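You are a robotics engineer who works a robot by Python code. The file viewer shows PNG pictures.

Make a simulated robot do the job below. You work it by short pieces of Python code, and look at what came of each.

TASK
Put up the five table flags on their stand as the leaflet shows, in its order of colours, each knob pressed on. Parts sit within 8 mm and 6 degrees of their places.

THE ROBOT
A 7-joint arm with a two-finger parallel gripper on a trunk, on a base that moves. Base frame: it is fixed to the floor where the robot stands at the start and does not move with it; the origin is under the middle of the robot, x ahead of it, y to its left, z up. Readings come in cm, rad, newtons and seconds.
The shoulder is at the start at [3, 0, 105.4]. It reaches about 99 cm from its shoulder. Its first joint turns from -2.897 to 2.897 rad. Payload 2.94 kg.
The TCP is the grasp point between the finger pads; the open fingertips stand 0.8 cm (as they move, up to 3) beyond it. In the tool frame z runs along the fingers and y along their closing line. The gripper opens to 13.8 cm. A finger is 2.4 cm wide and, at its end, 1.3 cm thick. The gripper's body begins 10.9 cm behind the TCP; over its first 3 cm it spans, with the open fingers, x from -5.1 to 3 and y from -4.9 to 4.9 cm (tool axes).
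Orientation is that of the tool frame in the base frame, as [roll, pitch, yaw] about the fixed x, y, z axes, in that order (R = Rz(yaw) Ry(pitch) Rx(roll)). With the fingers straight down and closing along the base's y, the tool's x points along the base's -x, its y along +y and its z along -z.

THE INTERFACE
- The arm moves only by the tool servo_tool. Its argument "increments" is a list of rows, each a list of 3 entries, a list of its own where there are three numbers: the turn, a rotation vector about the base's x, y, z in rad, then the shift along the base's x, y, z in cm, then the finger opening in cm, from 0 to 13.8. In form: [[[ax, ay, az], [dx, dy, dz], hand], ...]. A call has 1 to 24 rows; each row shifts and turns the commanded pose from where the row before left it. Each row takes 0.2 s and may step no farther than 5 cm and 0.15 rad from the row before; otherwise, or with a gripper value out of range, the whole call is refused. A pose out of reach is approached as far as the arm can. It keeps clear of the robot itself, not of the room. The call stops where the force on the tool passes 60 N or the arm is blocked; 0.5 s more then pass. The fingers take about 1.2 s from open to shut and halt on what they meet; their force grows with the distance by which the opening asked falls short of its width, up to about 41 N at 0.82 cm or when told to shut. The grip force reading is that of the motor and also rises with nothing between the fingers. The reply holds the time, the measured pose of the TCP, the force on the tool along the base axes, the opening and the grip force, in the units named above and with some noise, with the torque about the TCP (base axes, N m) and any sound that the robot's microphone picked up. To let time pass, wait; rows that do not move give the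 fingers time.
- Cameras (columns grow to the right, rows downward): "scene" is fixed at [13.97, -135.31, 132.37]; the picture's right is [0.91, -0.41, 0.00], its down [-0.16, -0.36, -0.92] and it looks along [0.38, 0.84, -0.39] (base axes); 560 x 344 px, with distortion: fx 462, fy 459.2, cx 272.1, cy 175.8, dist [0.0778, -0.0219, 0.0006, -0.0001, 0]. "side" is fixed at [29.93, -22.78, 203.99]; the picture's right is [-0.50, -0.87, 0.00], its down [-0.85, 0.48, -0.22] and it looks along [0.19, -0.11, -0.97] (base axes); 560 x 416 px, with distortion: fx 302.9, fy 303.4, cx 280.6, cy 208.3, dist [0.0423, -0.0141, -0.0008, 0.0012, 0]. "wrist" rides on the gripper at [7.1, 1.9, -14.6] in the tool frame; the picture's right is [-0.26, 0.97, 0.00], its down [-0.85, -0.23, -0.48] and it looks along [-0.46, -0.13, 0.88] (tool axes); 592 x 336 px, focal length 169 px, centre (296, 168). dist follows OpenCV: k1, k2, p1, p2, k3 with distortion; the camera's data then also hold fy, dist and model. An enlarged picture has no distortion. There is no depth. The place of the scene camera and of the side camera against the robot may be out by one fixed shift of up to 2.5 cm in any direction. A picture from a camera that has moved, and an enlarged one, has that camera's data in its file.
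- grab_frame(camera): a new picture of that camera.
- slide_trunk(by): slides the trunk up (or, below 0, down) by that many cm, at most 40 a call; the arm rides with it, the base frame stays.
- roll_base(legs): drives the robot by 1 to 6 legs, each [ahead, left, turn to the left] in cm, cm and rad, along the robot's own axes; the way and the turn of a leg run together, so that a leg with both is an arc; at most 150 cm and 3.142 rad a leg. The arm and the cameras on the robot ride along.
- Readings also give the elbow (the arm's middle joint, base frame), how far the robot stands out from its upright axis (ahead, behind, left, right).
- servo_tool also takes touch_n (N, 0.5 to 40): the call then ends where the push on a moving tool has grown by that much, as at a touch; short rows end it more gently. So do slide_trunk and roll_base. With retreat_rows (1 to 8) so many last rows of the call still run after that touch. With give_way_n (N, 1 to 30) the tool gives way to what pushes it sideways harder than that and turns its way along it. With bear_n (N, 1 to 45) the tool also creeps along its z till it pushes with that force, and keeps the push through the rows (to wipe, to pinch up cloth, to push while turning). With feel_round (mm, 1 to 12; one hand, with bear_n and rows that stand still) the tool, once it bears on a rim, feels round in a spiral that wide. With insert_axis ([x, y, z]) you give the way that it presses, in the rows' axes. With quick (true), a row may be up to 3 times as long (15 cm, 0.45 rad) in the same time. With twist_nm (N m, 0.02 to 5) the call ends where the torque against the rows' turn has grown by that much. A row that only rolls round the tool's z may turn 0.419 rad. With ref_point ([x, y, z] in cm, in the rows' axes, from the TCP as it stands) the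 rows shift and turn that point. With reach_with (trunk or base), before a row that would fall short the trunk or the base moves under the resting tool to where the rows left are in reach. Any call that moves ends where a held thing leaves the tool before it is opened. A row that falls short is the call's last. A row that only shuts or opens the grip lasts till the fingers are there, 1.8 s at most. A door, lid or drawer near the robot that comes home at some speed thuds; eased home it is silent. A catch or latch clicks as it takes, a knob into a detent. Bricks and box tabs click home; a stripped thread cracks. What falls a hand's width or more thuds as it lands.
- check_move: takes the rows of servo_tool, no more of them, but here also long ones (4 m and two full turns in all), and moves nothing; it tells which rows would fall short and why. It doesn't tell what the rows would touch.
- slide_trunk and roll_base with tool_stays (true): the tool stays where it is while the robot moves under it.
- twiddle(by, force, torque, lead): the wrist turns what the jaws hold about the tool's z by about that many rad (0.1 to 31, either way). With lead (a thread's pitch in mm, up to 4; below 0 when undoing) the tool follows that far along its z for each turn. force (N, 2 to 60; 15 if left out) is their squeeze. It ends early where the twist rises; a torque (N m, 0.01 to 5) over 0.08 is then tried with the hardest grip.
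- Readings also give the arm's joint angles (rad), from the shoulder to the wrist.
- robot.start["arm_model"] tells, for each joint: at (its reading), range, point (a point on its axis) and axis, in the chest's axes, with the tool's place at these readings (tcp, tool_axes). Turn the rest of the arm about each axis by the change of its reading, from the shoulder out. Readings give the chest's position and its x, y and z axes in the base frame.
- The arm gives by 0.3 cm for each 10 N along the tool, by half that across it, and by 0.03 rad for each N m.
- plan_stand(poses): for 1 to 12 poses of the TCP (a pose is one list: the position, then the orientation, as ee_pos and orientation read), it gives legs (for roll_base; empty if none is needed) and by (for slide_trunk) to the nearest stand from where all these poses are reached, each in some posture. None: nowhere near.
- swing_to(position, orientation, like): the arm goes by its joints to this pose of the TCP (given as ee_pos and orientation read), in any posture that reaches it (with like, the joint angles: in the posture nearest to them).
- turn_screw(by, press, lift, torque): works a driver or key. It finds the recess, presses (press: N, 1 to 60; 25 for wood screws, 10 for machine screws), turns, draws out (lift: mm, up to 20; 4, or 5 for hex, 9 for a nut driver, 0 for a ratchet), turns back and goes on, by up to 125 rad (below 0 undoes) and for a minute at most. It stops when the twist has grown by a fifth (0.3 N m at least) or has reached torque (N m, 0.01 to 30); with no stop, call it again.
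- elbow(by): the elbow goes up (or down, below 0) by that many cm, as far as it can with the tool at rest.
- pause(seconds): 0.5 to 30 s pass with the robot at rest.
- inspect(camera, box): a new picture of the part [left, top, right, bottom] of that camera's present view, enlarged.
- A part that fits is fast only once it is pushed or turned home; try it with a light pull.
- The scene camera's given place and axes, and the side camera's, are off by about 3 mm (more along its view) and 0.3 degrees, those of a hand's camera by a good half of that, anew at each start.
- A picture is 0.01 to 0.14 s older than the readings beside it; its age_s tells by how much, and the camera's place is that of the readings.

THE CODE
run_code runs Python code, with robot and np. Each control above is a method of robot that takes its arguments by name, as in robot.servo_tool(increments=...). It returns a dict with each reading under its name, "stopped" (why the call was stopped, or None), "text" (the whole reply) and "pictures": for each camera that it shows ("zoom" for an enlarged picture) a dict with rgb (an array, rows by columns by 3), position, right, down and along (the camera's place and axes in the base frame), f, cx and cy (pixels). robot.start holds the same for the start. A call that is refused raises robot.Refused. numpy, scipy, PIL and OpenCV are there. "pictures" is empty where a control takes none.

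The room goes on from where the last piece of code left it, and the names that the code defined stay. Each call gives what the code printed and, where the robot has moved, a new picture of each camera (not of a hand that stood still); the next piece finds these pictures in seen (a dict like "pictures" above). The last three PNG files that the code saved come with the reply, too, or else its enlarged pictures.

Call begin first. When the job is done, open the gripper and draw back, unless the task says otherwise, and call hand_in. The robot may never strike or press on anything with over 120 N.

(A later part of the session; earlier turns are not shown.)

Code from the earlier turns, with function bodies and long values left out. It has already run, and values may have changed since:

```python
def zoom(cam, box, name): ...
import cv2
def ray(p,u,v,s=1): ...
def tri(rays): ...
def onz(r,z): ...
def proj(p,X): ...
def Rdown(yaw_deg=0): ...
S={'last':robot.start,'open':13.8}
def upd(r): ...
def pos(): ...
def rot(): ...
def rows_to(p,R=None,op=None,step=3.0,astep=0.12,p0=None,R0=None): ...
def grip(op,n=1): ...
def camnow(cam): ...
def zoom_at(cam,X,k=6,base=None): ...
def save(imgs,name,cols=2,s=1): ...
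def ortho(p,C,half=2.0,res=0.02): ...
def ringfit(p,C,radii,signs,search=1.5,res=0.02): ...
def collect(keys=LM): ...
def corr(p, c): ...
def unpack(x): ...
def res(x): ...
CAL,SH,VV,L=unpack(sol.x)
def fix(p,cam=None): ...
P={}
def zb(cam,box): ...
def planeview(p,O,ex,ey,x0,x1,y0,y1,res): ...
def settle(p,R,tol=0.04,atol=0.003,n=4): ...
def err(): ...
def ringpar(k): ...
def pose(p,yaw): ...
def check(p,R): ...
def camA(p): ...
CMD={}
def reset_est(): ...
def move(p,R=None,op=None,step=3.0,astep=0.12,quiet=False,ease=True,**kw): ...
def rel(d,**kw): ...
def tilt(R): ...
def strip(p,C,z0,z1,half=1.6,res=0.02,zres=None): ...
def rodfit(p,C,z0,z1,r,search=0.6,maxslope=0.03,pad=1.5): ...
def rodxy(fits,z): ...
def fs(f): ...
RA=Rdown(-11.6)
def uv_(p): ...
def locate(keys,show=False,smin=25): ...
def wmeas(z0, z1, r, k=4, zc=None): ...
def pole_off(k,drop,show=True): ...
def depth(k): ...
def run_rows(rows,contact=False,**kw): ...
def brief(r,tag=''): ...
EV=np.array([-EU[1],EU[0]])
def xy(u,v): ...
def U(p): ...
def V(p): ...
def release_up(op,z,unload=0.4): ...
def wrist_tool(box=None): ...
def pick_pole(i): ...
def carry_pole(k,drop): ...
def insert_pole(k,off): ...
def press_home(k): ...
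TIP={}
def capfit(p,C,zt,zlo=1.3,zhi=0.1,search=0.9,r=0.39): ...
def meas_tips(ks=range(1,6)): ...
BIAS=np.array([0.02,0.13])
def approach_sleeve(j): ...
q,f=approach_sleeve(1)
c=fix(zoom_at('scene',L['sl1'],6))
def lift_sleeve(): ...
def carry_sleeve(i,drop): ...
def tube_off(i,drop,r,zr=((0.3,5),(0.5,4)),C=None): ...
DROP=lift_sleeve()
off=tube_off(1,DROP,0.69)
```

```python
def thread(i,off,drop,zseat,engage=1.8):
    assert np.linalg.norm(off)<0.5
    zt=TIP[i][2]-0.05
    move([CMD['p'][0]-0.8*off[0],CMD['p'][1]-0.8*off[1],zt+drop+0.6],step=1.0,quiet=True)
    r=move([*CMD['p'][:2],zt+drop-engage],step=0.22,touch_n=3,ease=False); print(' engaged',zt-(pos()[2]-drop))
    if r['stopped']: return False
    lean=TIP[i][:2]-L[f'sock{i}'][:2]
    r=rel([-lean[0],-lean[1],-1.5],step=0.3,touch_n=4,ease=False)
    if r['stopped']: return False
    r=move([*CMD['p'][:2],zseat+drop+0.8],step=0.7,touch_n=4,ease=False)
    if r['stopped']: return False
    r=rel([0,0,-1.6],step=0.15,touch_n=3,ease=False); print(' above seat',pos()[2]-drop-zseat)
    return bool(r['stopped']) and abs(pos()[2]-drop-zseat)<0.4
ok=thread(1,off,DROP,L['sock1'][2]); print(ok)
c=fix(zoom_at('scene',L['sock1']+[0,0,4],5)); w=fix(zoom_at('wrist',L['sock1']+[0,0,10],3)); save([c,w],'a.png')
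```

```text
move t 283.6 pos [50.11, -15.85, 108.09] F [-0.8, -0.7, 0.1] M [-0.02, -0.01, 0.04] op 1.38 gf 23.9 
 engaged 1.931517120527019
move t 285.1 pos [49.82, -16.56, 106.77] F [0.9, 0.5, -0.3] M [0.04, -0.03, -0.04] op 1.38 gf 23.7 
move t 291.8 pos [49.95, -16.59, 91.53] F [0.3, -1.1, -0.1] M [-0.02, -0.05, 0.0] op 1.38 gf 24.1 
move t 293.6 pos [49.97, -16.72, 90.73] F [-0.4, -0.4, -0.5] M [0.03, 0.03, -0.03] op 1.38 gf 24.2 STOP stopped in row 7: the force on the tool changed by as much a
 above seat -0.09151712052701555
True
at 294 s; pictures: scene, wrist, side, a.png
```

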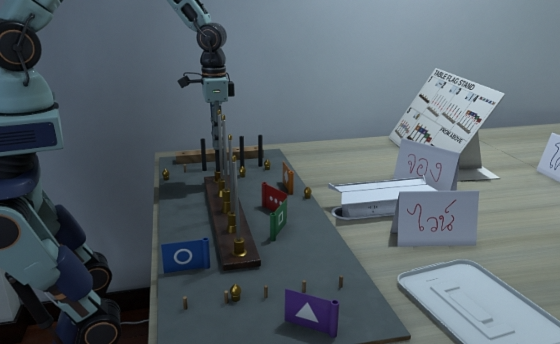

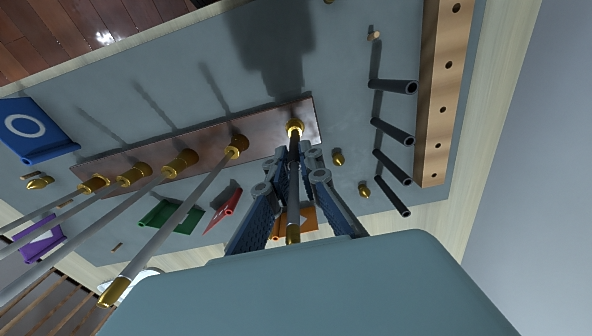

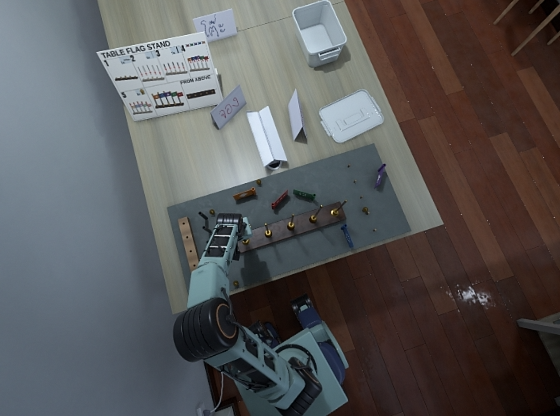

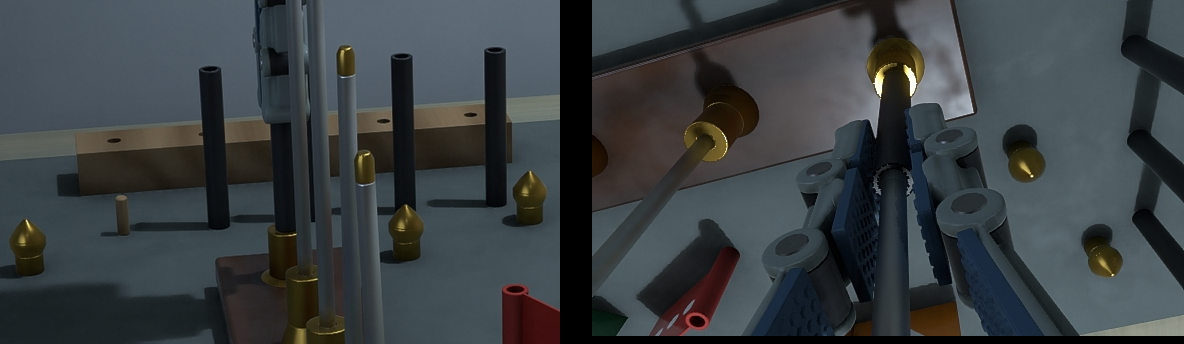

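```python
def next_sleeve(i):
    grip(4.0); move([*CMD['p'][:2],109],step=2.5,quiet=True)
    move([*xy(52,4),109],quiet=True)
    approach_sleeve(i)
    d=lift_sleeve(); carry_sleeve(i,d)
    return d,tube_off(i,d,0.69)
DROP,off=next_sleeve(2)
```

```text
grip t 294.4 pos [49.97, -16.72, 90.72] F [0.13, 0.03, -0.51] M [0.04, -0.02, -0.01] op 4.04 gf 0.8 
move t 304.8 pos [49.71, -2.77, 85.78] F [0.2, -0.1, 0.6] M [0.0, 0.01, 0.01] op 4.04 gf 0.1 
 sleeve in hand frame {'a': 0.08, 'b': 0.0, 'r': 0.7, 'score': 2.734}
grip t 305.6 pos [49.71, -2.77, 85.77] F [0.06, 0.11, -0.08] M [-0.01, 0.0, 0.01] op 2.03 gf 0.2 
grip t 306.7 pos [49.71, -2.77, 85.77] F [-0.14, 0.13, 0.1] M [0.04, 0.01, 0.0] op 1.42 gf 24.1 
move t 308.8 pos [49.72, -2.91, 89.38] F [-0.2, -0.8, -0.5] M [-0.02, 0.03, -0.03] op 1.42 gf 24.1 
move t 315.8 pos [47.73, -26.25, 114.49] F [0.5, -0.2, 0.1] M [-0.01, -0.03, 0.0] op 1.42 gf 24.1 
   scene cap {'a': 0.0, 'b': 0.0, 'r': 0.37, 'score': 16.436} tube {'a': -0.1, 'b': 0.0, 'r': 0.68, 'score': 3.988}
   wrist cap {'a': -0.1, 'b': 0.0, 'r': 0.37, 'score': 16.051} tube {'a': 0.06, 'b': 0.0, 'r': 0.7, 'score': 3.06}
  tube end offset [-0.138 -0.107] cap vs TIP [0.03  0.097]
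at 316 s; pictures: scene, wrist, side, a.png, b.png
```

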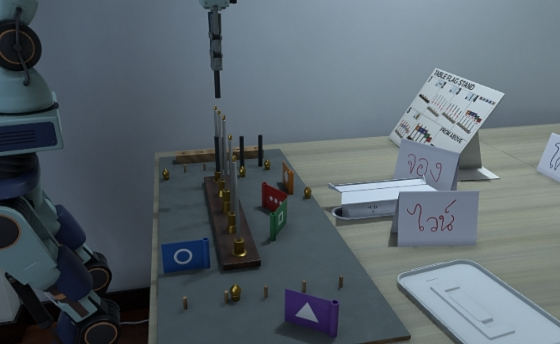

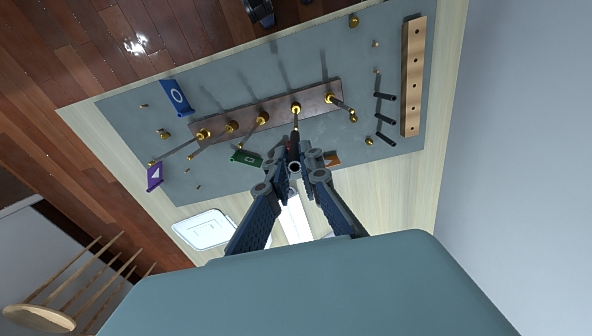

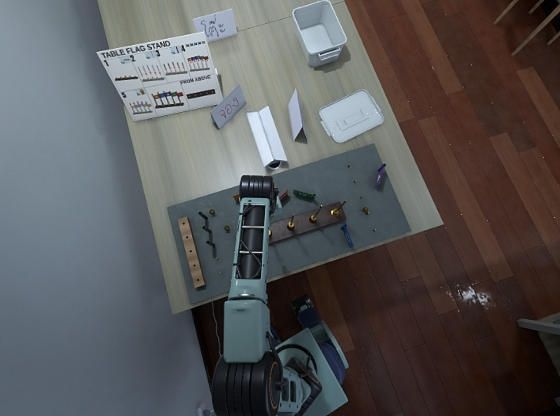

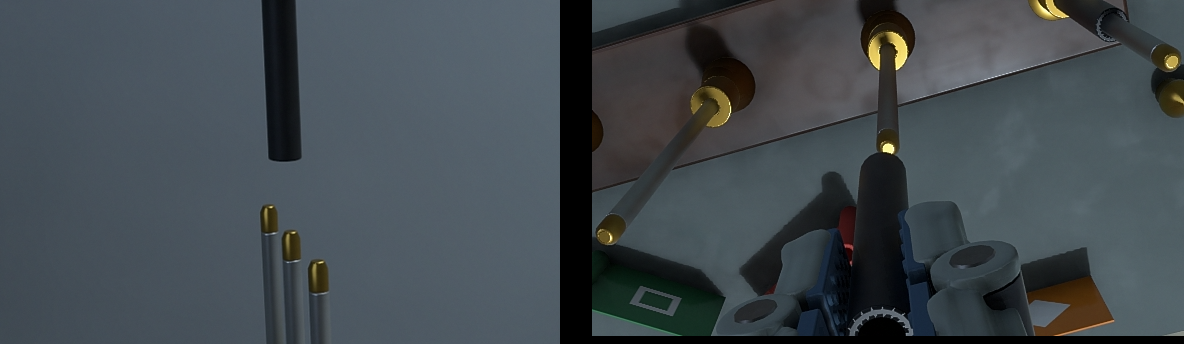

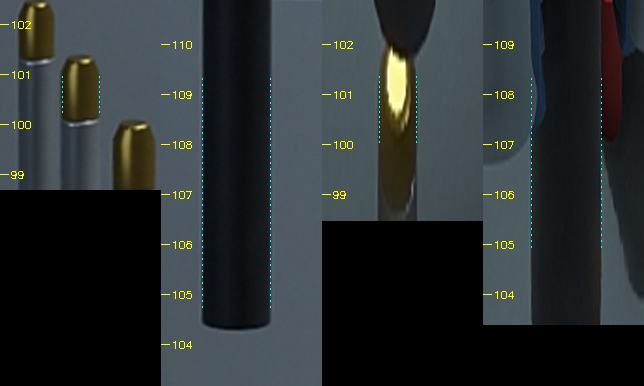

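```python
ok=thread(2,off,DROP,L['sock2'][2]); print(ok)
if ok: DROP,off=next_sleeve(3)
```

```text
move t 319.8 pos [48.0, -26.17, 109.59] F [0.5, -0.3, -0.4] M [0.02, 0.0, -0.03] op 1.42 gf 23.5 
 engaged 1.7914961717011693
move t 321.4 pos [48.03, -26.15, 107.98] F [-0.9, -0.2, 0.1] M [-0.01, -0.04, 0.01] op 1.42 gf 24.2 
move t 327.9 pos [48.05, -26.23, 92.83] F [-0.7, -0.6, 0.2] M [-0.02, 0.01, 0.02] op 1.42 gf 23.6 
move t 329.8 pos [47.86, -26.16, 92.19] F [-0.5, -0.2, 0.5] M [0.01, 0.0, -0.04] op 1.42 gf 24.2 STOP stopped in row 7: the force on the tool changed by as much a
 above seat 0.008503828298827898
True
grip t 330.6 pos [47.86, -26.16, 92.19] F [0.08, -0.17, -0.07] M [0.0, 0.01, -0.02] op 4.0 gf 0.1 
move t 341.0 pos [55.37, -4.15, 85.74] F [0.8, -0.4, -0.4] M [0.02, -0.01, 0.03] op 4.0 gf 0.0 
 sleeve in hand frame {'a': -0.03, 'b': 0.0, 'r': 0.69, 'score': 2.676}
grip t 341.7 pos [55.37, -4.15, 85.76] F [-0.16, -0.14, 0.07] M [-0.02, 0.01, 0.02] op 2.0 gf 0.0 
grip t 342.7 pos [55.36, -4.15, 85.75] F [-0.05, -0.01, 0.15] M [0.01, 0.01, -0.02] op 1.41 gf 24.0 
move t 344.7 pos [55.44, -4.13, 89.37] F [0.3, -0.1, -0.6] M [-0.03, 0.01, 0.01] op 1.41 gf 23.8 
move t 352.0 pos [45.7, -35.82, 115.85] F [0.0, 0.2, -0.1] M [0.02, 0.01, 0.04] op 1.41 gf 24.3 
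   scene cap {'a': 0.0, 'b': 0.0, 'r': 0.37, 'score': 16.425} tube {'a': -0.06, 'b': 0.0, 'r': 0.68, 'score': 4.049}
   wrist cap {'a': -0.14, 'b': 0.0, 'r': 0.37, 'score': 14.848} tube {'a': -0.08, 'b': 0.012, 'r': 0.68, 'score': 2.612}
  tube end offset [-0.064 -0.003] cap vs TIP [0.044 0.135]
at 352 s; pictures: scene, wrist, side, a.png, b.png
```

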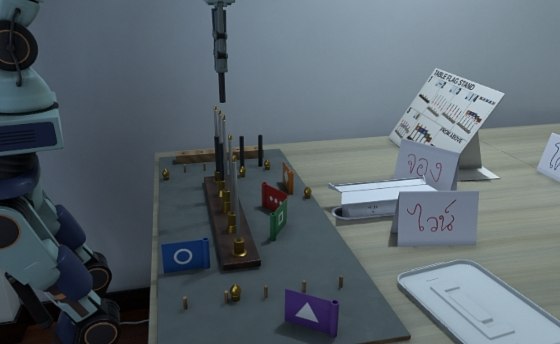

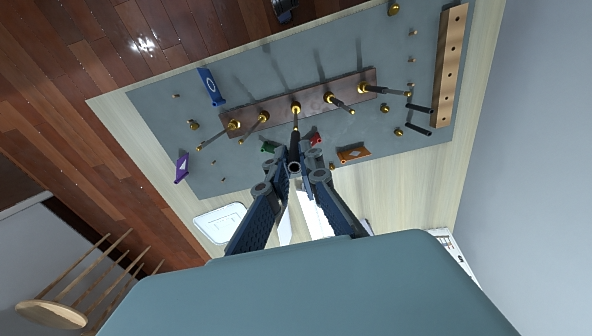

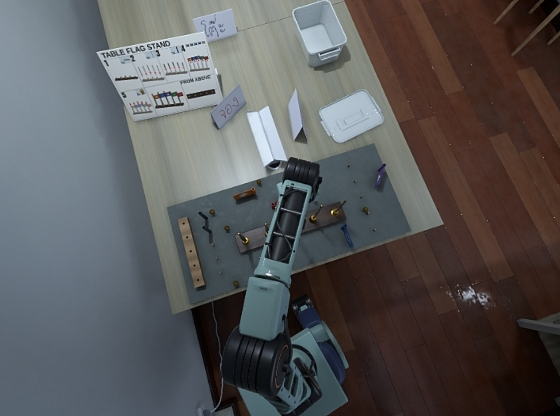

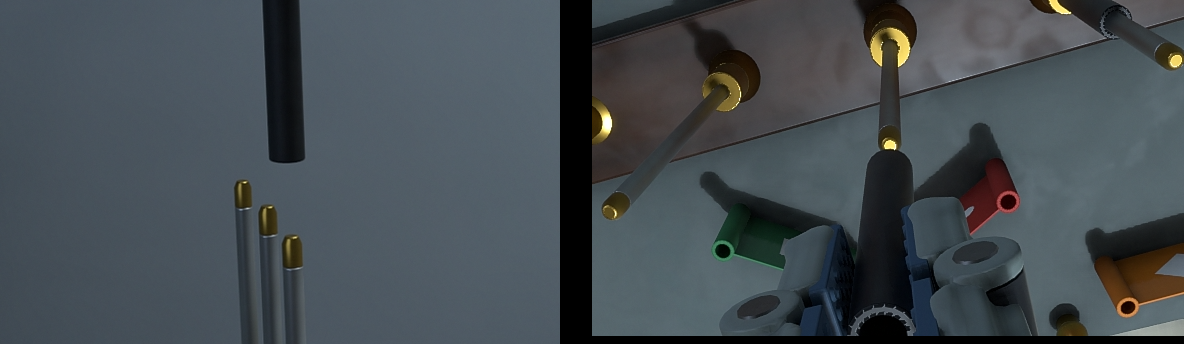

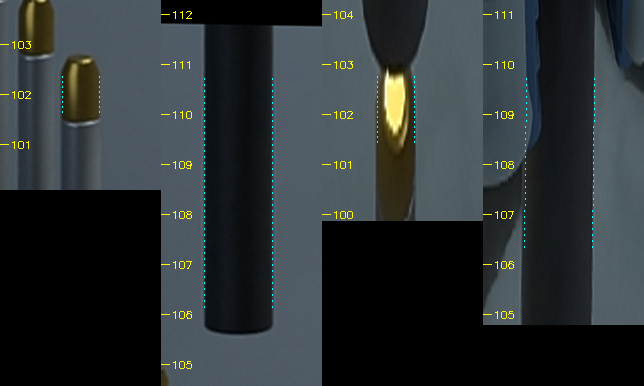

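```python
ok=thread(3,off,DROP,L['sock3'][2]); print(ok)
if ok: DROP,off=next_sleeve(4)
```

```text
move t 356.1 pos [45.79, -35.84, 111.03] F [-0.3, 1.0, 0.0] M [0.03, -0.01, -0.01] op 1.41 gf 24.6 
 engaged 1.7430536597681794
move t 357.8 pos [45.84, -35.92, 109.58] F [-0.7, 0.6, 0.2] M [-0.01, -0.01, -0.01] op 1.41 gf 24.0 
move t 364.4 pos [45.95, -35.96, 94.25] F [0.4, -0.1, -0.7] M [-0.01, -0.03, 0.0] op 1.41 gf 23.6 
move t 366.3 pos [45.92, -35.79, 93.59] F [-1.0, -0.1, 0.6] M [-0.03, -0.01, -0.03] op 1.41 gf 23.7 STOP stopped in row 7: the force on the tool changed by as much a
 above seat 0.01694634023182573
True
grip t 367.1 pos [45.92, -35.79, 93.58] F [0.02, -0.07, 0.31] M [0.0, 0.03, -0.01] op 4.01 gf 0.3 
move t 378.5 pos [61.43, -5.28, 86.02] F [0.2, -1.0, -0.8] M [-0.02, -0.01, 0.01] op 4.01 gf 0.0 
 sleeve in hand frame {'a': 0.04, 'b': 0.0, 'r': 0.7, 'score': 2.76}
grip t 379.1 pos [61.42, -5.28, 86.02] F [-0.23, -0.1, 0.02] M [0.01, 0.02, 0.01] op 2.03 gf 0.2 
grip t 380.4 pos [61.42, -5.28, 86.01] F [-0.06, -0.18, 0.06] M [0.0, 0.0, -0.02] op 1.39 gf 24.4 
move t 382.4 pos [61.12, -5.36, 89.39] F [-0.8, 0.0, 0.1] M [-0.03, 0.02, -0.02] op 1.39 gf 24.0 
move t 391.1 pos [43.86, -46.08, 114.58] F [-0.6, -0.2, -0.1] M [0.0, 0.02, 0.0] op 1.39 gf 23.4 
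   scene cap {'a': 0.0, 'b': 0.0, 'r': 0.37, 'score': 16.751} tube {'a': -0.02, 'b': 0.0, 'r': 0.68, 'score': 3.942}
   wrist cap {'a': -0.06, 'b': 0.0, 'r': 0.37, 'score': 15.497} tube {'a': -0.04, 'b': 0.0, 'r': 0.7, 'score': 3.314}
  tube end offset [-0.024 -0.01 ] cap vs TIP [0.02  0.058]
at 391 s; pictures: scene, wrist, side, a.png, b.png
```

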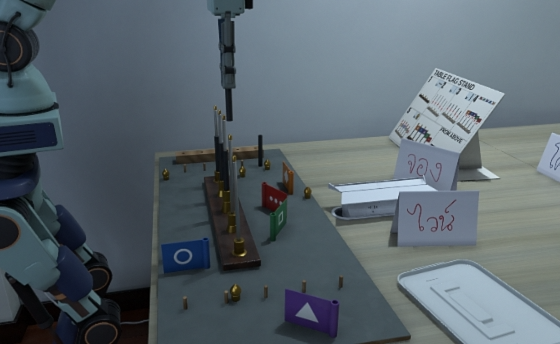

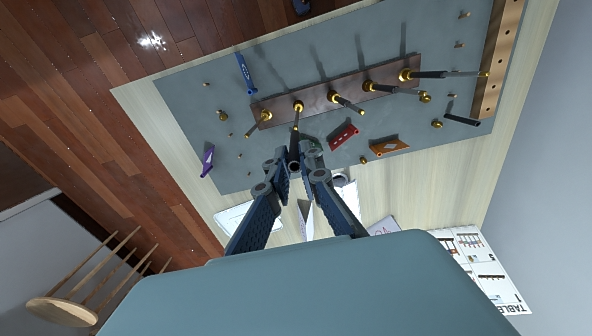

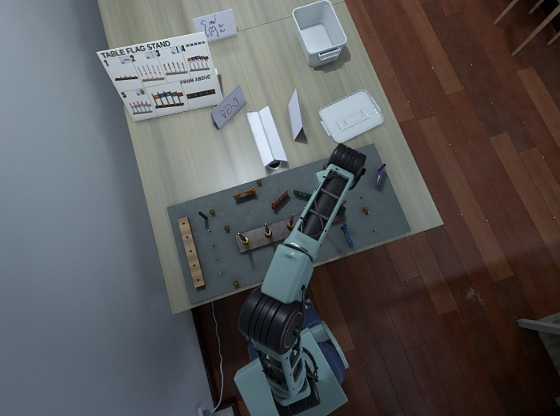

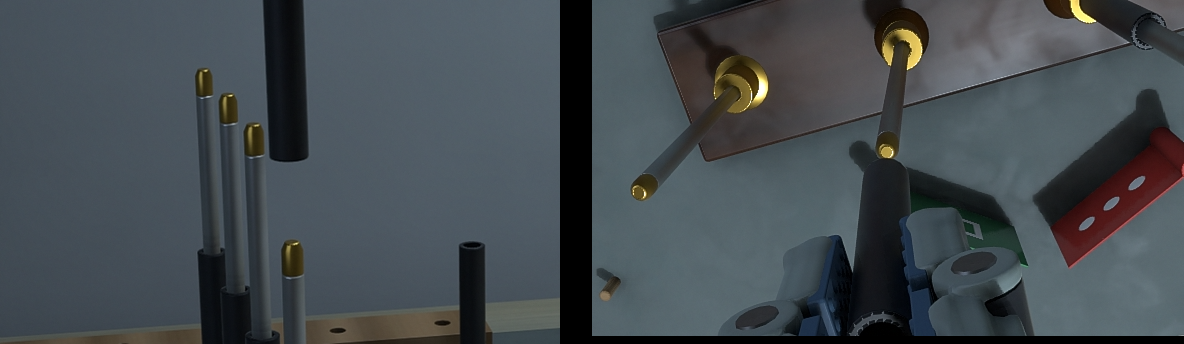

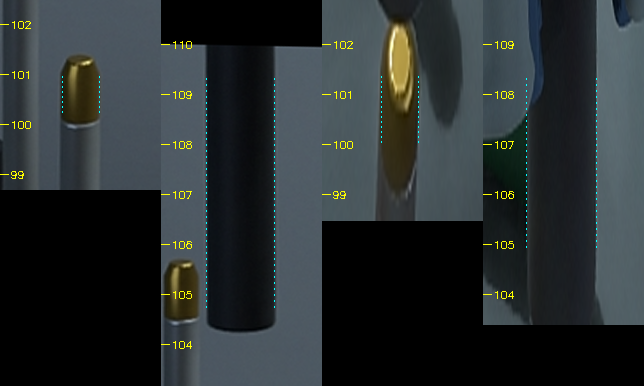

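```python
ok=thread(4,off,DROP,L['sock4'][2]); print(ok)
if ok: DROP,off=next_sleeve(5)
```

```text
move t 394.9 pos [43.91, -46.08, 109.75] F [0.3, 0.6, 0.2] M [0.01, -0.01, 0.04] op 1.39 gf 23.9 
 engaged 1.7992117328309405
move t 396.6 pos [43.94, -45.57, 108.2] F [-0.2, 0.1, -0.7] M [-0.04, 0.0, 0.0] op 1.39 gf 24.1 
move t 403.2 pos [44.01, -45.51, 93.13] F [0.6, -0.4, -0.1] M [0.01, 0.0, 0.01] op 1.39 gf 23.4 
move t 405.4 pos [43.95, -45.37, 92.24] F [0.3, 0.0, 0.3] M [-0.05, 0.0, -0.01] op 1.39 gf 24.4 STOP stopped in row 8: the force on the tool changed by as much a
 above seat -0.10921173283094276
True
grip t 406.0 pos [43.95, -45.37, 92.24] F [-0.08, -0.15, 0.24] M [0.01, 0.03, -0.05] op 4.0 gf 0.0 
move t 418.3 pos [67.19, -6.64, 85.65] F [-0.6, 0.6, 0.4] M [0.01, -0.03, -0.03] op 4.0 gf 0.1 
 sleeve in hand frame {'a': -0.04, 'b': 0.0, 'r': 0.68, 'score': 3.741}
grip t 419.1 pos [67.2, -6.63, 85.66] F [0.25, 0.08, 0.08] M [0.02, 0.0, 0.02] op 1.99 gf 0.2 
grip t 420.2 pos [67.19, -6.63, 85.65] F [0.0, 0.34, -0.12] M [-0.05, -0.01, 0.03] op 1.42 gf 23.5 
move t 422.3 pos [67.12, -6.56, 89.42] F [-1.0, -0.1, -0.3] M [0.01, -0.01, 0.02] op 1.42 gf 23.9 
move t 431.8 pos [41.47, -55.01, 113.02] F [-0.8, 0.7, -0.2] M [0.03, -0.05, 0.0] op 1.42 gf 23.6 
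   scene cap {'a': 0.04, 'b': 0.0, 'r': 0.37, 'score': 13.898} tube {'a': 0.14, 'b': 0.0, 'r': 0.68, 'score': 3.799}
   wrist cap {'a': 0.02, 'b': 0.0, 'r': 0.37, 'score': 15.908} tube {'a': 0.03, 'b': 0.0, 'r': 0.69, 'score': 3.151}
  tube end offset [ 0.086 -0.057] cap vs TIP [ 0.029 -0.038]
at 432 s; pictures: scene, wrist, side, a.png, b.png
```

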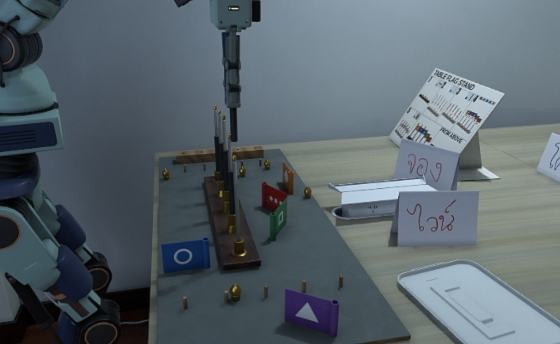

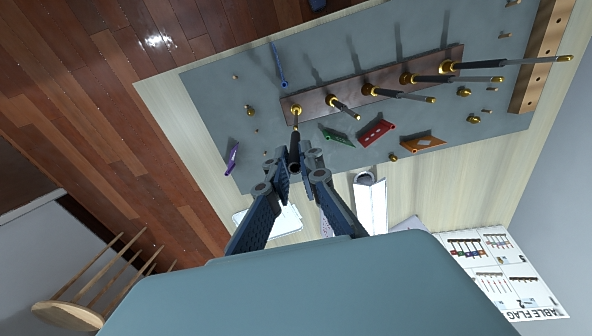

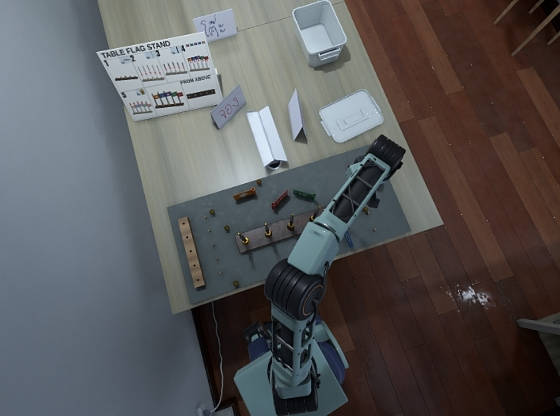

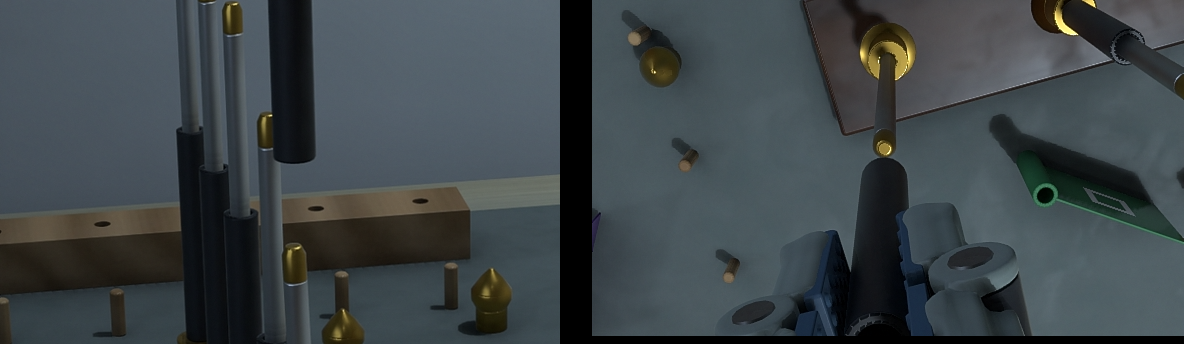

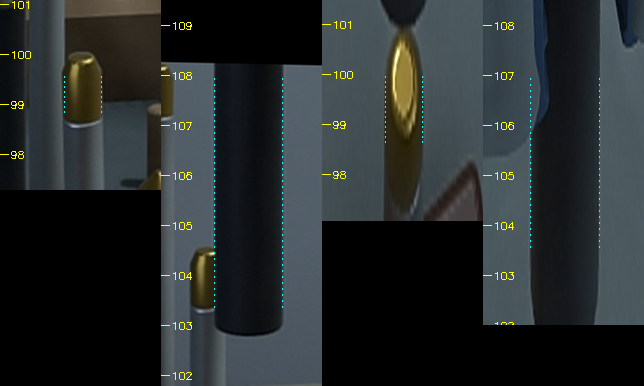

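```python
ok=thread(5,off,DROP,L['sock5'][2]); print(ok)
if ok:
    grip(4.0); move([*CMD['p'][:2],110],step=2.5,quiet=True)
    move([*xy(36,-35),112],quiet=True); move([*xy(40,5),112])
    for i in TIP: TIP[i][:2]=L[f'sock{i}'][:2]
    meas_tips()
    c=fix(zoom_at('scene',[46,-36,90],2.6)); s_=fix(zoom_at('side',[52,-45,85],2.6))
    save([c,s_],'b.png',s=1.3)
```

```text
move t 435.7 pos [41.34, -54.75, 108.07] F [0.1, -0.1, 0.1] M [0.01, 0.01, 0.05] op 1.42 gf 23.8 
 engaged 1.8603309136184265
move t 437.3 pos [41.79, -54.96, 106.64] F [-0.4, -0.4, -0.1] M [0.02, -0.03, -0.02] op 1.42 gf 23.7 
move t 443.9 pos [41.87, -54.87, 91.32] F [-0.2, -1.1, -0.3] M [-0.01, 0.01, 0.04] op 1.42 gf 24.1 
move t 445.9 pos [41.89, -54.92, 90.77] F [0.2, -0.9, 0.3] M [-0.01, 0.03, -0.01] op 1.42 gf 23.8 STOP stopped in row 8: the force on the tool changed by as much a
 above seat 0.03966908638157918
True
grip t 446.8 pos [41.89, -54.91, 90.77] F [-0.04, 0.13, 0.25] M [0.02, 0.0, -0.03] op 4.05 gf 0.5 
move t 454.9 pos [40.07, -3.11, 111.91] F [-0.8, 0.1, 0.7] M [-0.01, -0.05, 0.01] op 4.0 gf 0.0 
1 [ 49.823 -16.769  99.984] [0. 0.] {'a': 0.0, 'b': 0.0, 'r': 0.37, 'score': 16.147} {'a': 0.0, 'b': 0.0, 'r': 0.37, 'score': 16.134}
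2 [ 47.88  -26.326 101.376] [0.026 0.015] {'a': 0.0, 'b': 0.0, 'r': 0.37, 'score': 16.287} {'a': 0.0, 'b': 0.0, 'r': 0.37, 'score': 15.598}
3 [ 45.873 -35.884 102.776] [-0.01   0.035] {'a': 0.0, 'b': 0.0, 'r': 0.37, 'score': 16.641} {'a': 0.0, 'b': 0.0, 'r': 0.37, 'score': 15.884}
4 [ 43.906 -45.486 101.388] [0. 0.] {'a': 0.0, 'b': 0.0, 'r': 0.37, 'score': 16.721} {'a': 0.0, 'b': 0.0, 'r': 0.37, 'score': 15.375}
5 [ 41.934 -54.957  99.988] [-0.001  0.117] {'a': 0.0, 'b': 0.0, 'r': 0.39, 'score': 11.439} {'a': -0.02, 'b': 0.0, 'r': 0.37, 'score': 15.339}
at 455 s; pictures: scene, wrist, side, a.png, b.png
```

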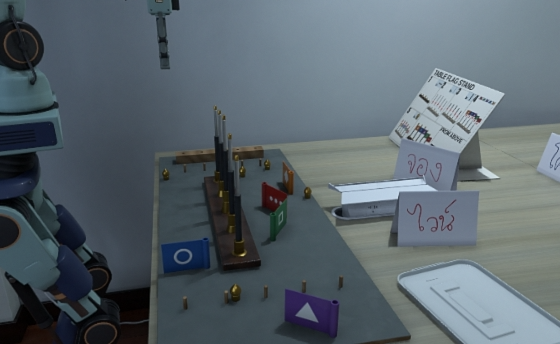

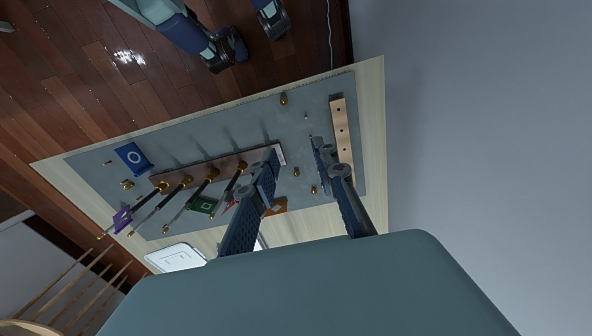

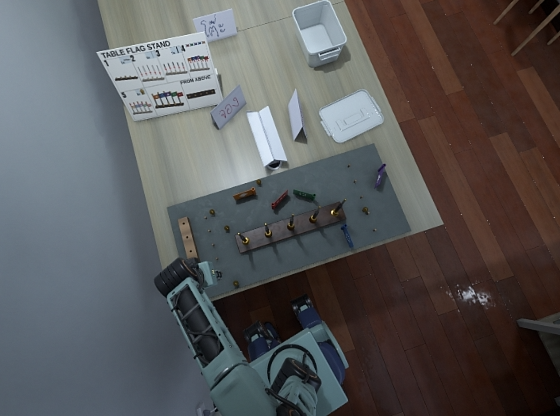

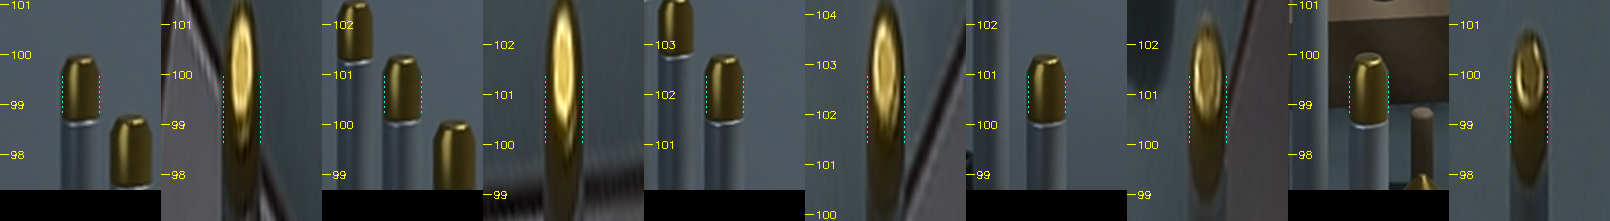

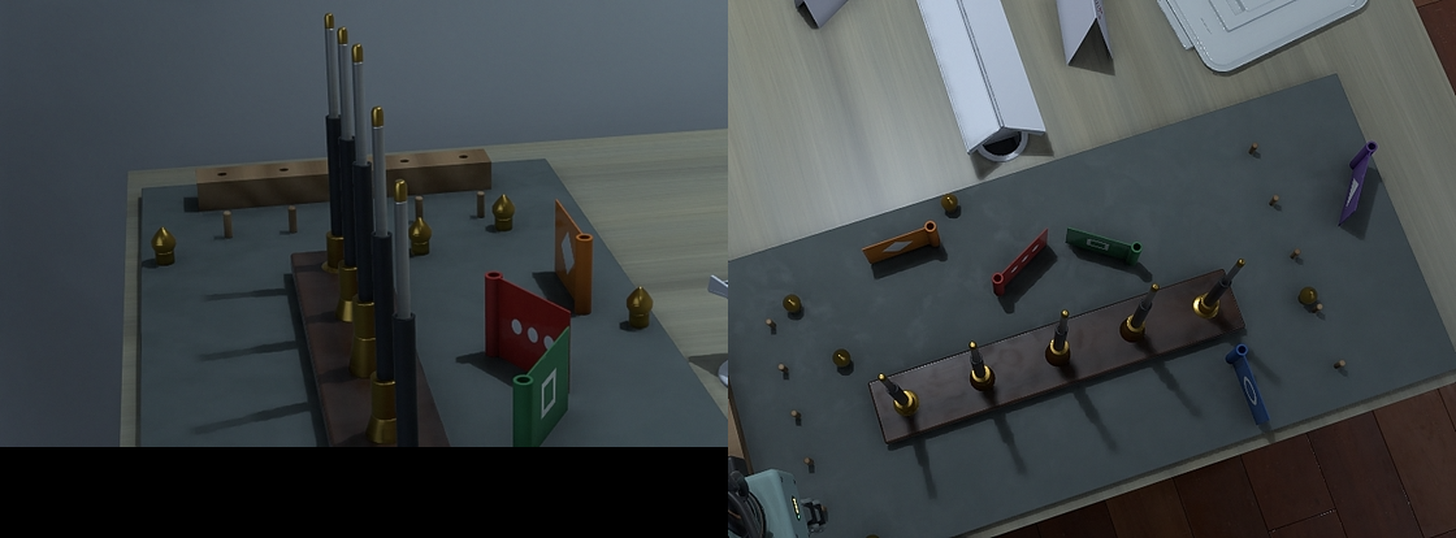

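```python
def outline():
    p=fix(zoom_at('scene',CMD['p']+[0,0,15],2.4)); C=CMD['p']
    im,s,zz,n=strip(p,C,C[2]-4,C[2]+36,half=16,res=0.06)
    im=np.clip((im/255.)**0.7*300,0,255).astype(np.uint8)
    for x in range(-16,17,2):
        j=int(round((x-s[0])/0.06)); im[::6,min(j,im.shape[1]-1)]=(255,255,0); cv2.putText(im,str(x),(j-8,12),0,0.35,(255,255,0))
    for z in range(-4,36,2):
        i=min(int(round((zz[0]-C[2]-z)/0.06)),im.shape[0]-1); im[i,::6]=(255,255,0); cv2.putText(im,str(z),(2,i-2),0,0.35,(255,255,0))
    return im
move([*xy(44,12),106],op=1.5,quiet=True); move([*xy(44,12),92],Rdown(-13)); a=outline()
move([*xy(44,12),92],Rdown(-103)); b=outline()
move([*xy(44,12),110],RA,quiet=True)
save([a,b],'a.png')
```

```text
move t 458.2 pos [45.55, 2.88, 91.88] F [0.5, 0.2, -0.6] M [-0.02, 0.01, -0.01] op 1.53 gf 0.2 
move t 461.6 pos [45.59, 2.82, 92.0] F [0.7, 0.2, -0.1] M [-0.04, -0.02, 0.0] op 1.53 gf 0.0
at 465 s; pictures: scene, wrist, side, a.png
```

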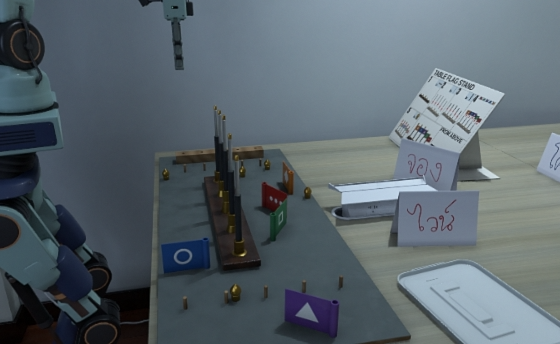

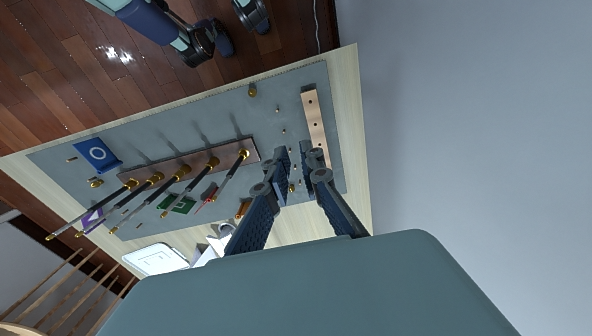

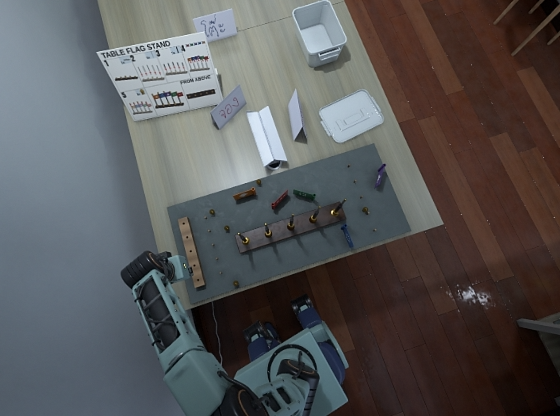

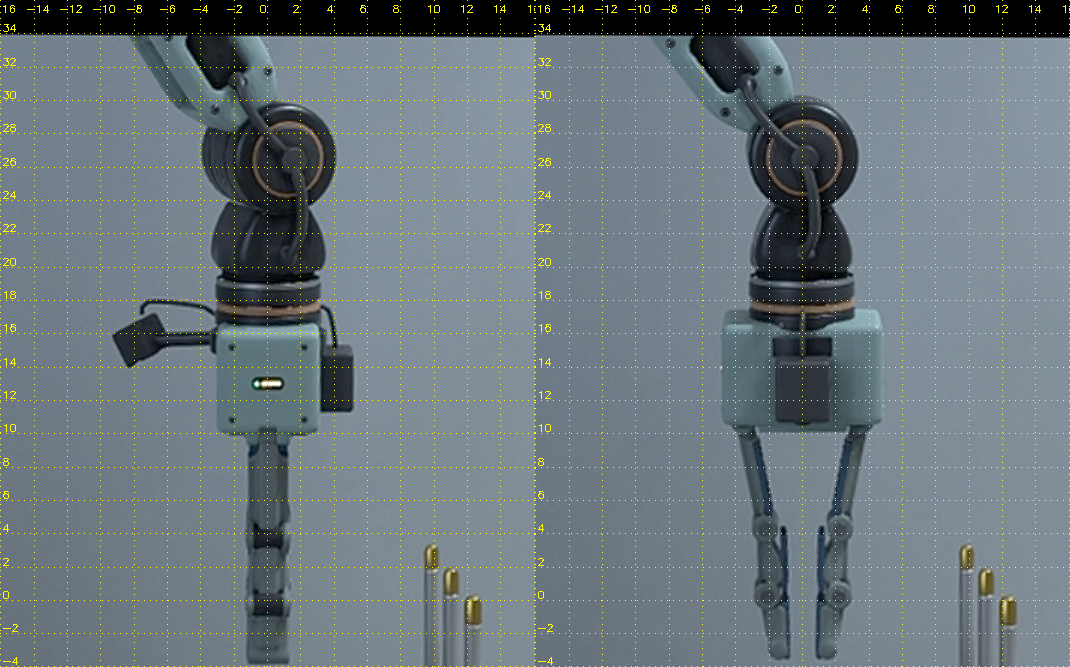

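```python
def sheet_dir(p,C,guess,span=12,rng=(1.5,8.3)):
    # bright top edge of the sheet at height C[2]
    im,n,res=ortho(p,C,10,0.04); g=im.astype(np.float32)
    best=[]
    t=np.arange(*rng,0.05)
    angs=np.arange(guess-span,guess+span,0.1)
    for a in angs:
        d=np.array([np.cos(np.radians(a)),np.sin(np.radians(a))]); m=np.array([-d[1],d[0]])
        def smp(o):
            Q=(t[:,None]*d+o*m)/res+n
            return cv2.remap(g,Q[:,0].astype(np.float32)[None],Q[:,1].astype(np.float32)[None],cv2.INTER_LINEAR)[0]
        c=smp(0); l=smp(0.2); r=smp(-0.2)
        best.append(np.mean(np.sqrt(np.linalg.norm(c-l,axis=1)*np.linalg.norm(c-r,axis=1))))
    a=angs[int(np.argmax(best))]
    d=np.array([np.cos(np.radians(a)),np.sin(np.radians(a))])
    for tt in np.arange(0,9.6,0.8): cv2.circle(im,tuple(int(round(x)) for x in tt*d/res+n),1,(255,255,0),-1)
    return a,max(best),im
FD={};vis=[]
for k in ['orange','blue','purple','green','red']:
    e=P[k+'E']-P[k]; g=np.degrees(np.arctan2(e[1],e[0]))
    p=fix(zoom_at('side',(P[k]+P[k+'E'])/2,6)); a,s,im=sheet_dir(p,L[k],g); FD[k]=(a+g)/2; print(k,round(g,1),round(a,1),round(s,1)); vis.append(cv2.resize(im,(330,330)))
save(vis,'b.png',cols=5)
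def turn_to(p,yaw,step=3.0,op=None,quiet=True):
    # go to p and to the given unwrapped yaw, by the way that the numbers say
    y0=S['yaw']; p0=CMD['p'].copy(); n=int(max(1,np.ceil(abs(yaw-y0)/125)))
    for i in range(1,n+1):
        r=move(p0+(np.array(p)-p0)*i/n,Rdown(y0+(yaw-y0)*i/n),step=step,op=op,quiet=quiet,astep=0.13)
        assert not r['stopped'] and np.linalg.norm(pos()-CMD['p'])<0.6, r['text']
    S['yaw']=yaw
    assert np.abs(tilt(Rdown(yaw))).max()<20, (tilt(Rdown(yaw)),r['text'])
    return r
S['yaw']=-11.6
BIAS=np.array([0.02,0.1])
turn_to([*(L['red'][:2]+BIAS),110],FD['red'],op=3.5)
r=move([*(L['red'][:2]+BIAS),90],step=2.0,touch_n=4)
print(r['text'])
q=wrist_tool([200.,80.,400.,194.]); c=fix(zoom_at('scene',CMD['p']+[0,0,5],3)); save([q,c],'a.png')
```

```text
orange 80.3 80.0 118.1
blue 168.6 169.3 58.0
purple 132.9 132.3 46.9
green 44.3 44.0 56.6
red -73.7 -73.7 72.0
move t 476.9 pos [56.98, -33.69, 90.01] F [0.0, -0.4, 1.1] M [0.04, 0.01, 0.0] op 3.49 gf 0.0 
t: 476.9
ee_pos: [56.98, -33.69, 90.01]
orientation: [-3.139, -0.004, 1.855]
force: [0.0, -0.4, 1.1]
moment: [0.04, 0.01, 0.0]
opening: 3.49
finger_force: 0.0
joint angles: [0.017, 0.937, -0.595, 1.485, 0.609, 0.913, 0.482]
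elbow: [35.02, -13.77, 136.73]
joints allow a turn about the tool's z of: [2.793, -4.538]
trunk travel left (down, up): [-39.5, 5.9]
robot x, y, heading: [1.7, -11.33, -0.005]
stands out: [60.8, 28.3, 28.3, 28.3]
chest position: [1.57, -11.31, 117.33]
chest axes: [[1.0, -0.0014, -0.0001], [0.0014, 1.0, 0.0], [0.0001, 0.0, 1.0]]
at 477 s; pictures: scene, wrist, side, b.png, a.png
```

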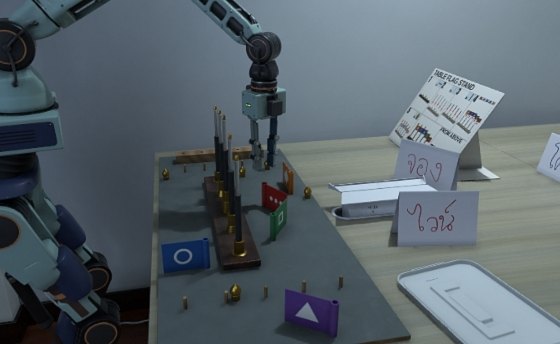

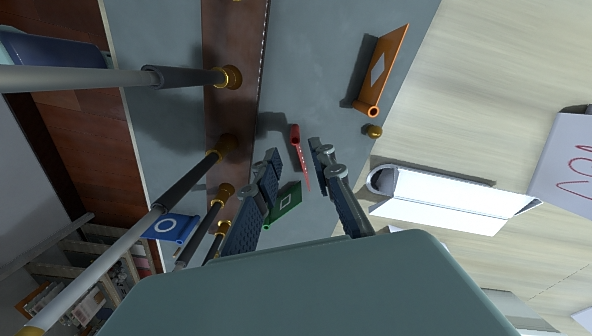

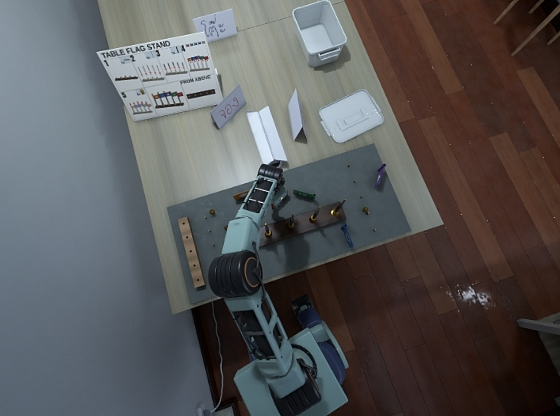

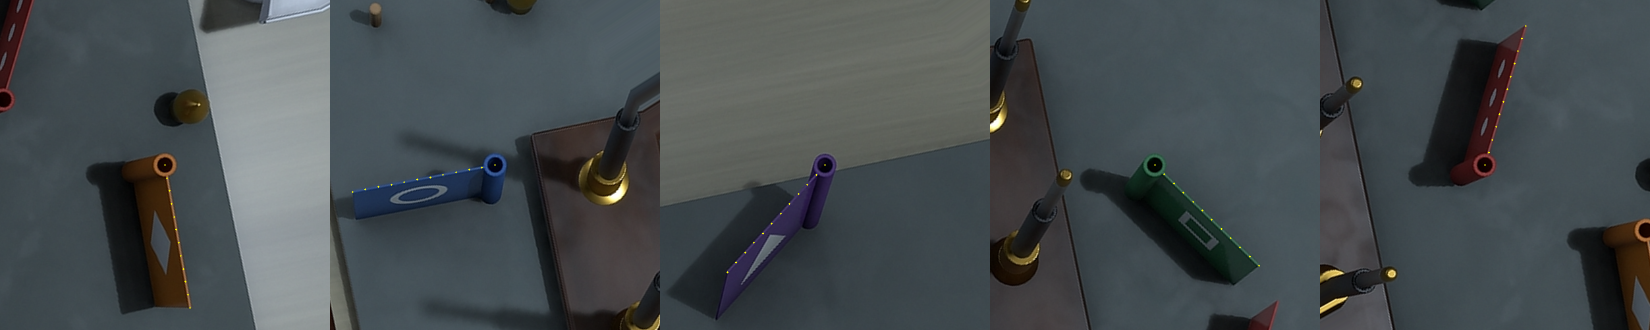

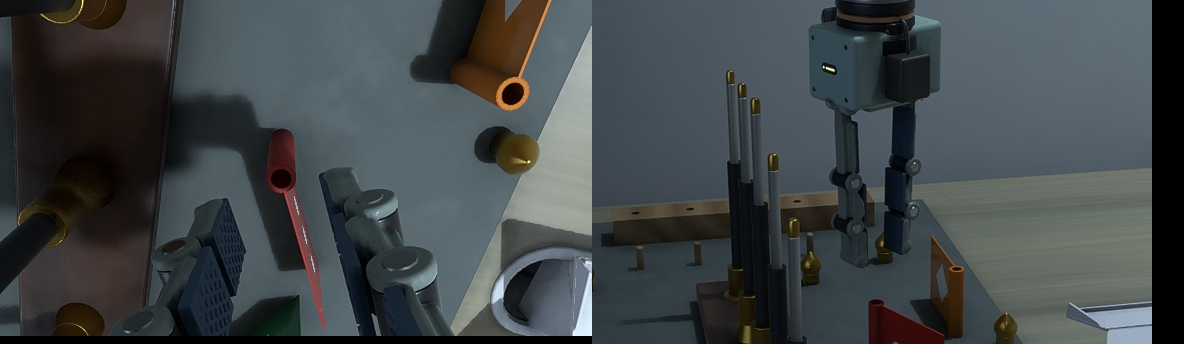

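```python
def Rz2(yaw): a=np.radians(yaw); return np.array([[np.cos(a),-np.sin(a)],[np.sin(a),np.cos(a)]])
def ring_hand(zrel,search=0.5):
    q=wrist_tool([246.,130.,345.,186.]); X,s,im=ringfit(q,np.array([0,0,zrel]),[0.5,0.72],[1,-0.6],search=search)
    return X[:2],s,q,im
def down_on_flag(k):
    r=move([*CMD['p'][:2],L[k][2]+0.3],step=1.5,touch_n=3); assert not r['stopped']
    zrel=L[k][2]-(CMD['p'][2]+pos()[2])/2
    e,s,q,im=ring_hand(zrel); print(' tube in hand',e,round(s),zrel)
    if abs(e[1]+0.05)>0.08 or abs(e[0])>0.25:
        d=Rz2(S['yaw'])@np.array([e[0]*0.7,e[1]+0.05]); rel([*d,0],quiet=True)
        zrel=L[k][2]-(CMD['p'][2]+pos()[2])/2
        e,s,q,im=ring_hand(zrel); print(' again',e,round(s),zrel)
    return zrel,q,im
ZREL,q,im=down_on_flag('red')
c=fix(zoom_at('scene',CMD['p']+[0,0,5],3)); save([q,c,im],'a.png',cols=3)
```

```text
move t 480.3 pos [56.98, -33.61, 82.91] F [0.4, -0.4, 0.6] M [-0.01, 0.02, 0.01] op 3.49 gf 0.1 
 tube in hand [-0.483 -0.52 ] 4 -0.32861085092460485
 again [-0.52 -0.52] 4 -0.3142343406161956
at 481 s; pictures: scene, wrist, side, a.png
```

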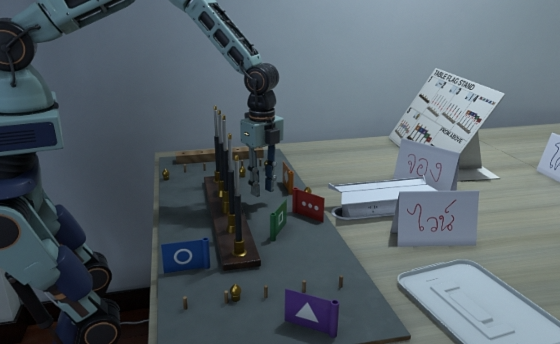

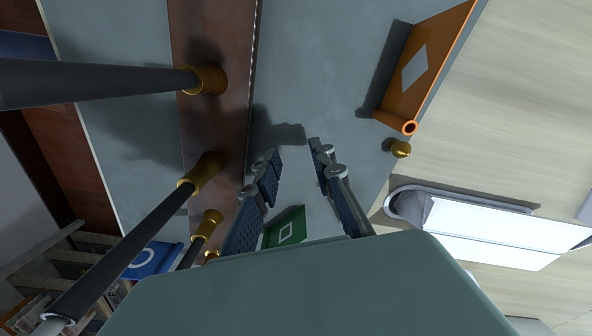

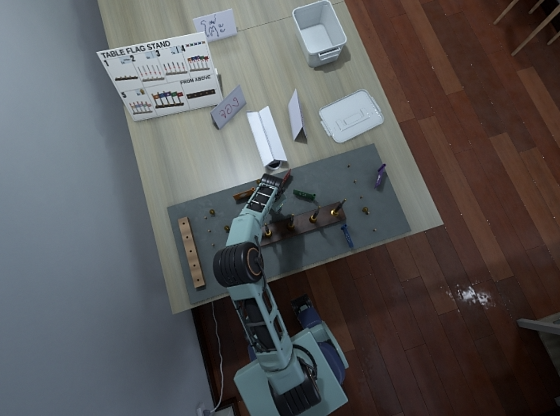

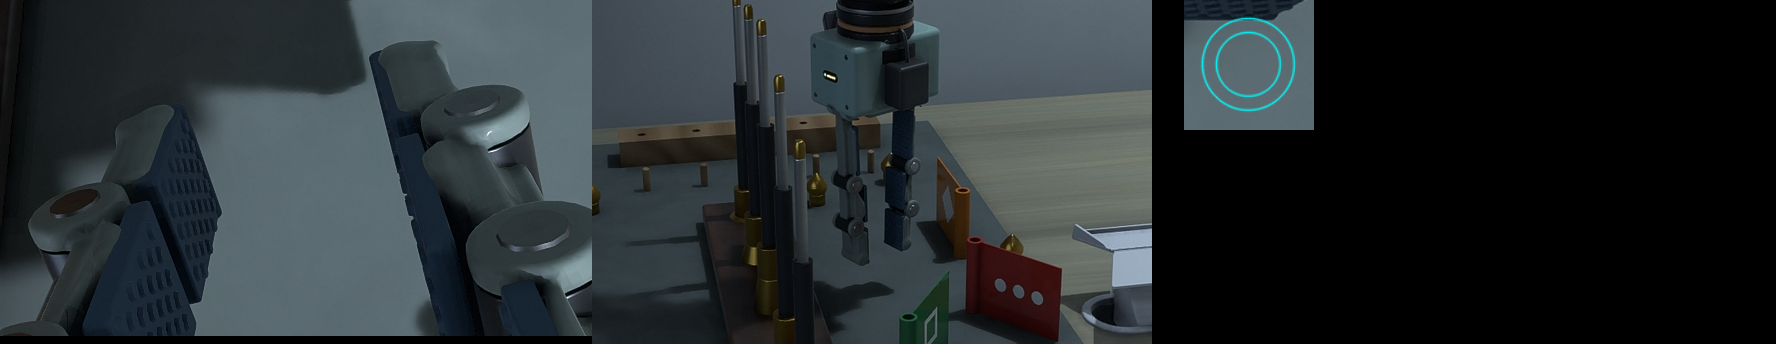

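```python
print(S['last']['text'])
move([*CMD['p'][:2],110],step=2.5)
turn_to([*xy(42,5),112],-11.6)
s2=zb('side',[225,160,355,255]); z2=zb('scene',[230,160,345,250])
save([s2],'a.png',s=2); save([z2],'b.png',s=2)
```

```text
t: 481.0
ee_pos: [56.42, -33.35, 82.88]
orientation: [3.141, -0.002, 1.858]
force: [-0.3, 0.1, -0.4]
moment: [0.01, 0.01, 0.0]
opening: 3.49
finger_force: 0.0
joint angles: [0.058, 1.047, -0.524, 1.487, 0.66, 0.791, 0.445]
elbow: [37.12, -15.14, 132.88]
joints allow a turn about the tool's z of: [2.793, -4.538]
trunk travel left (down, up): [-39.5, 5.9]
robot x, y, heading: [1.7, -11.33, -0.005]
stands out: [60.4, 28.3, 28.3, 28.3]
chest position: [1.57, -11.31, 117.33]
chest axes: [[1.0, -0.0014, -0.0001], [0.0014, 1.0, 0.0], [0.0001, 0.0, 1.0]]
move t 484.0 pos [56.28, -33.32, 110.03] F [0.8, 0.3, -0.1] M [-0.02, -0.01, 0.03] op 3.49 gf 0.0
at 487 s; pictures: scene, wrist, side, a.png, b.png
```

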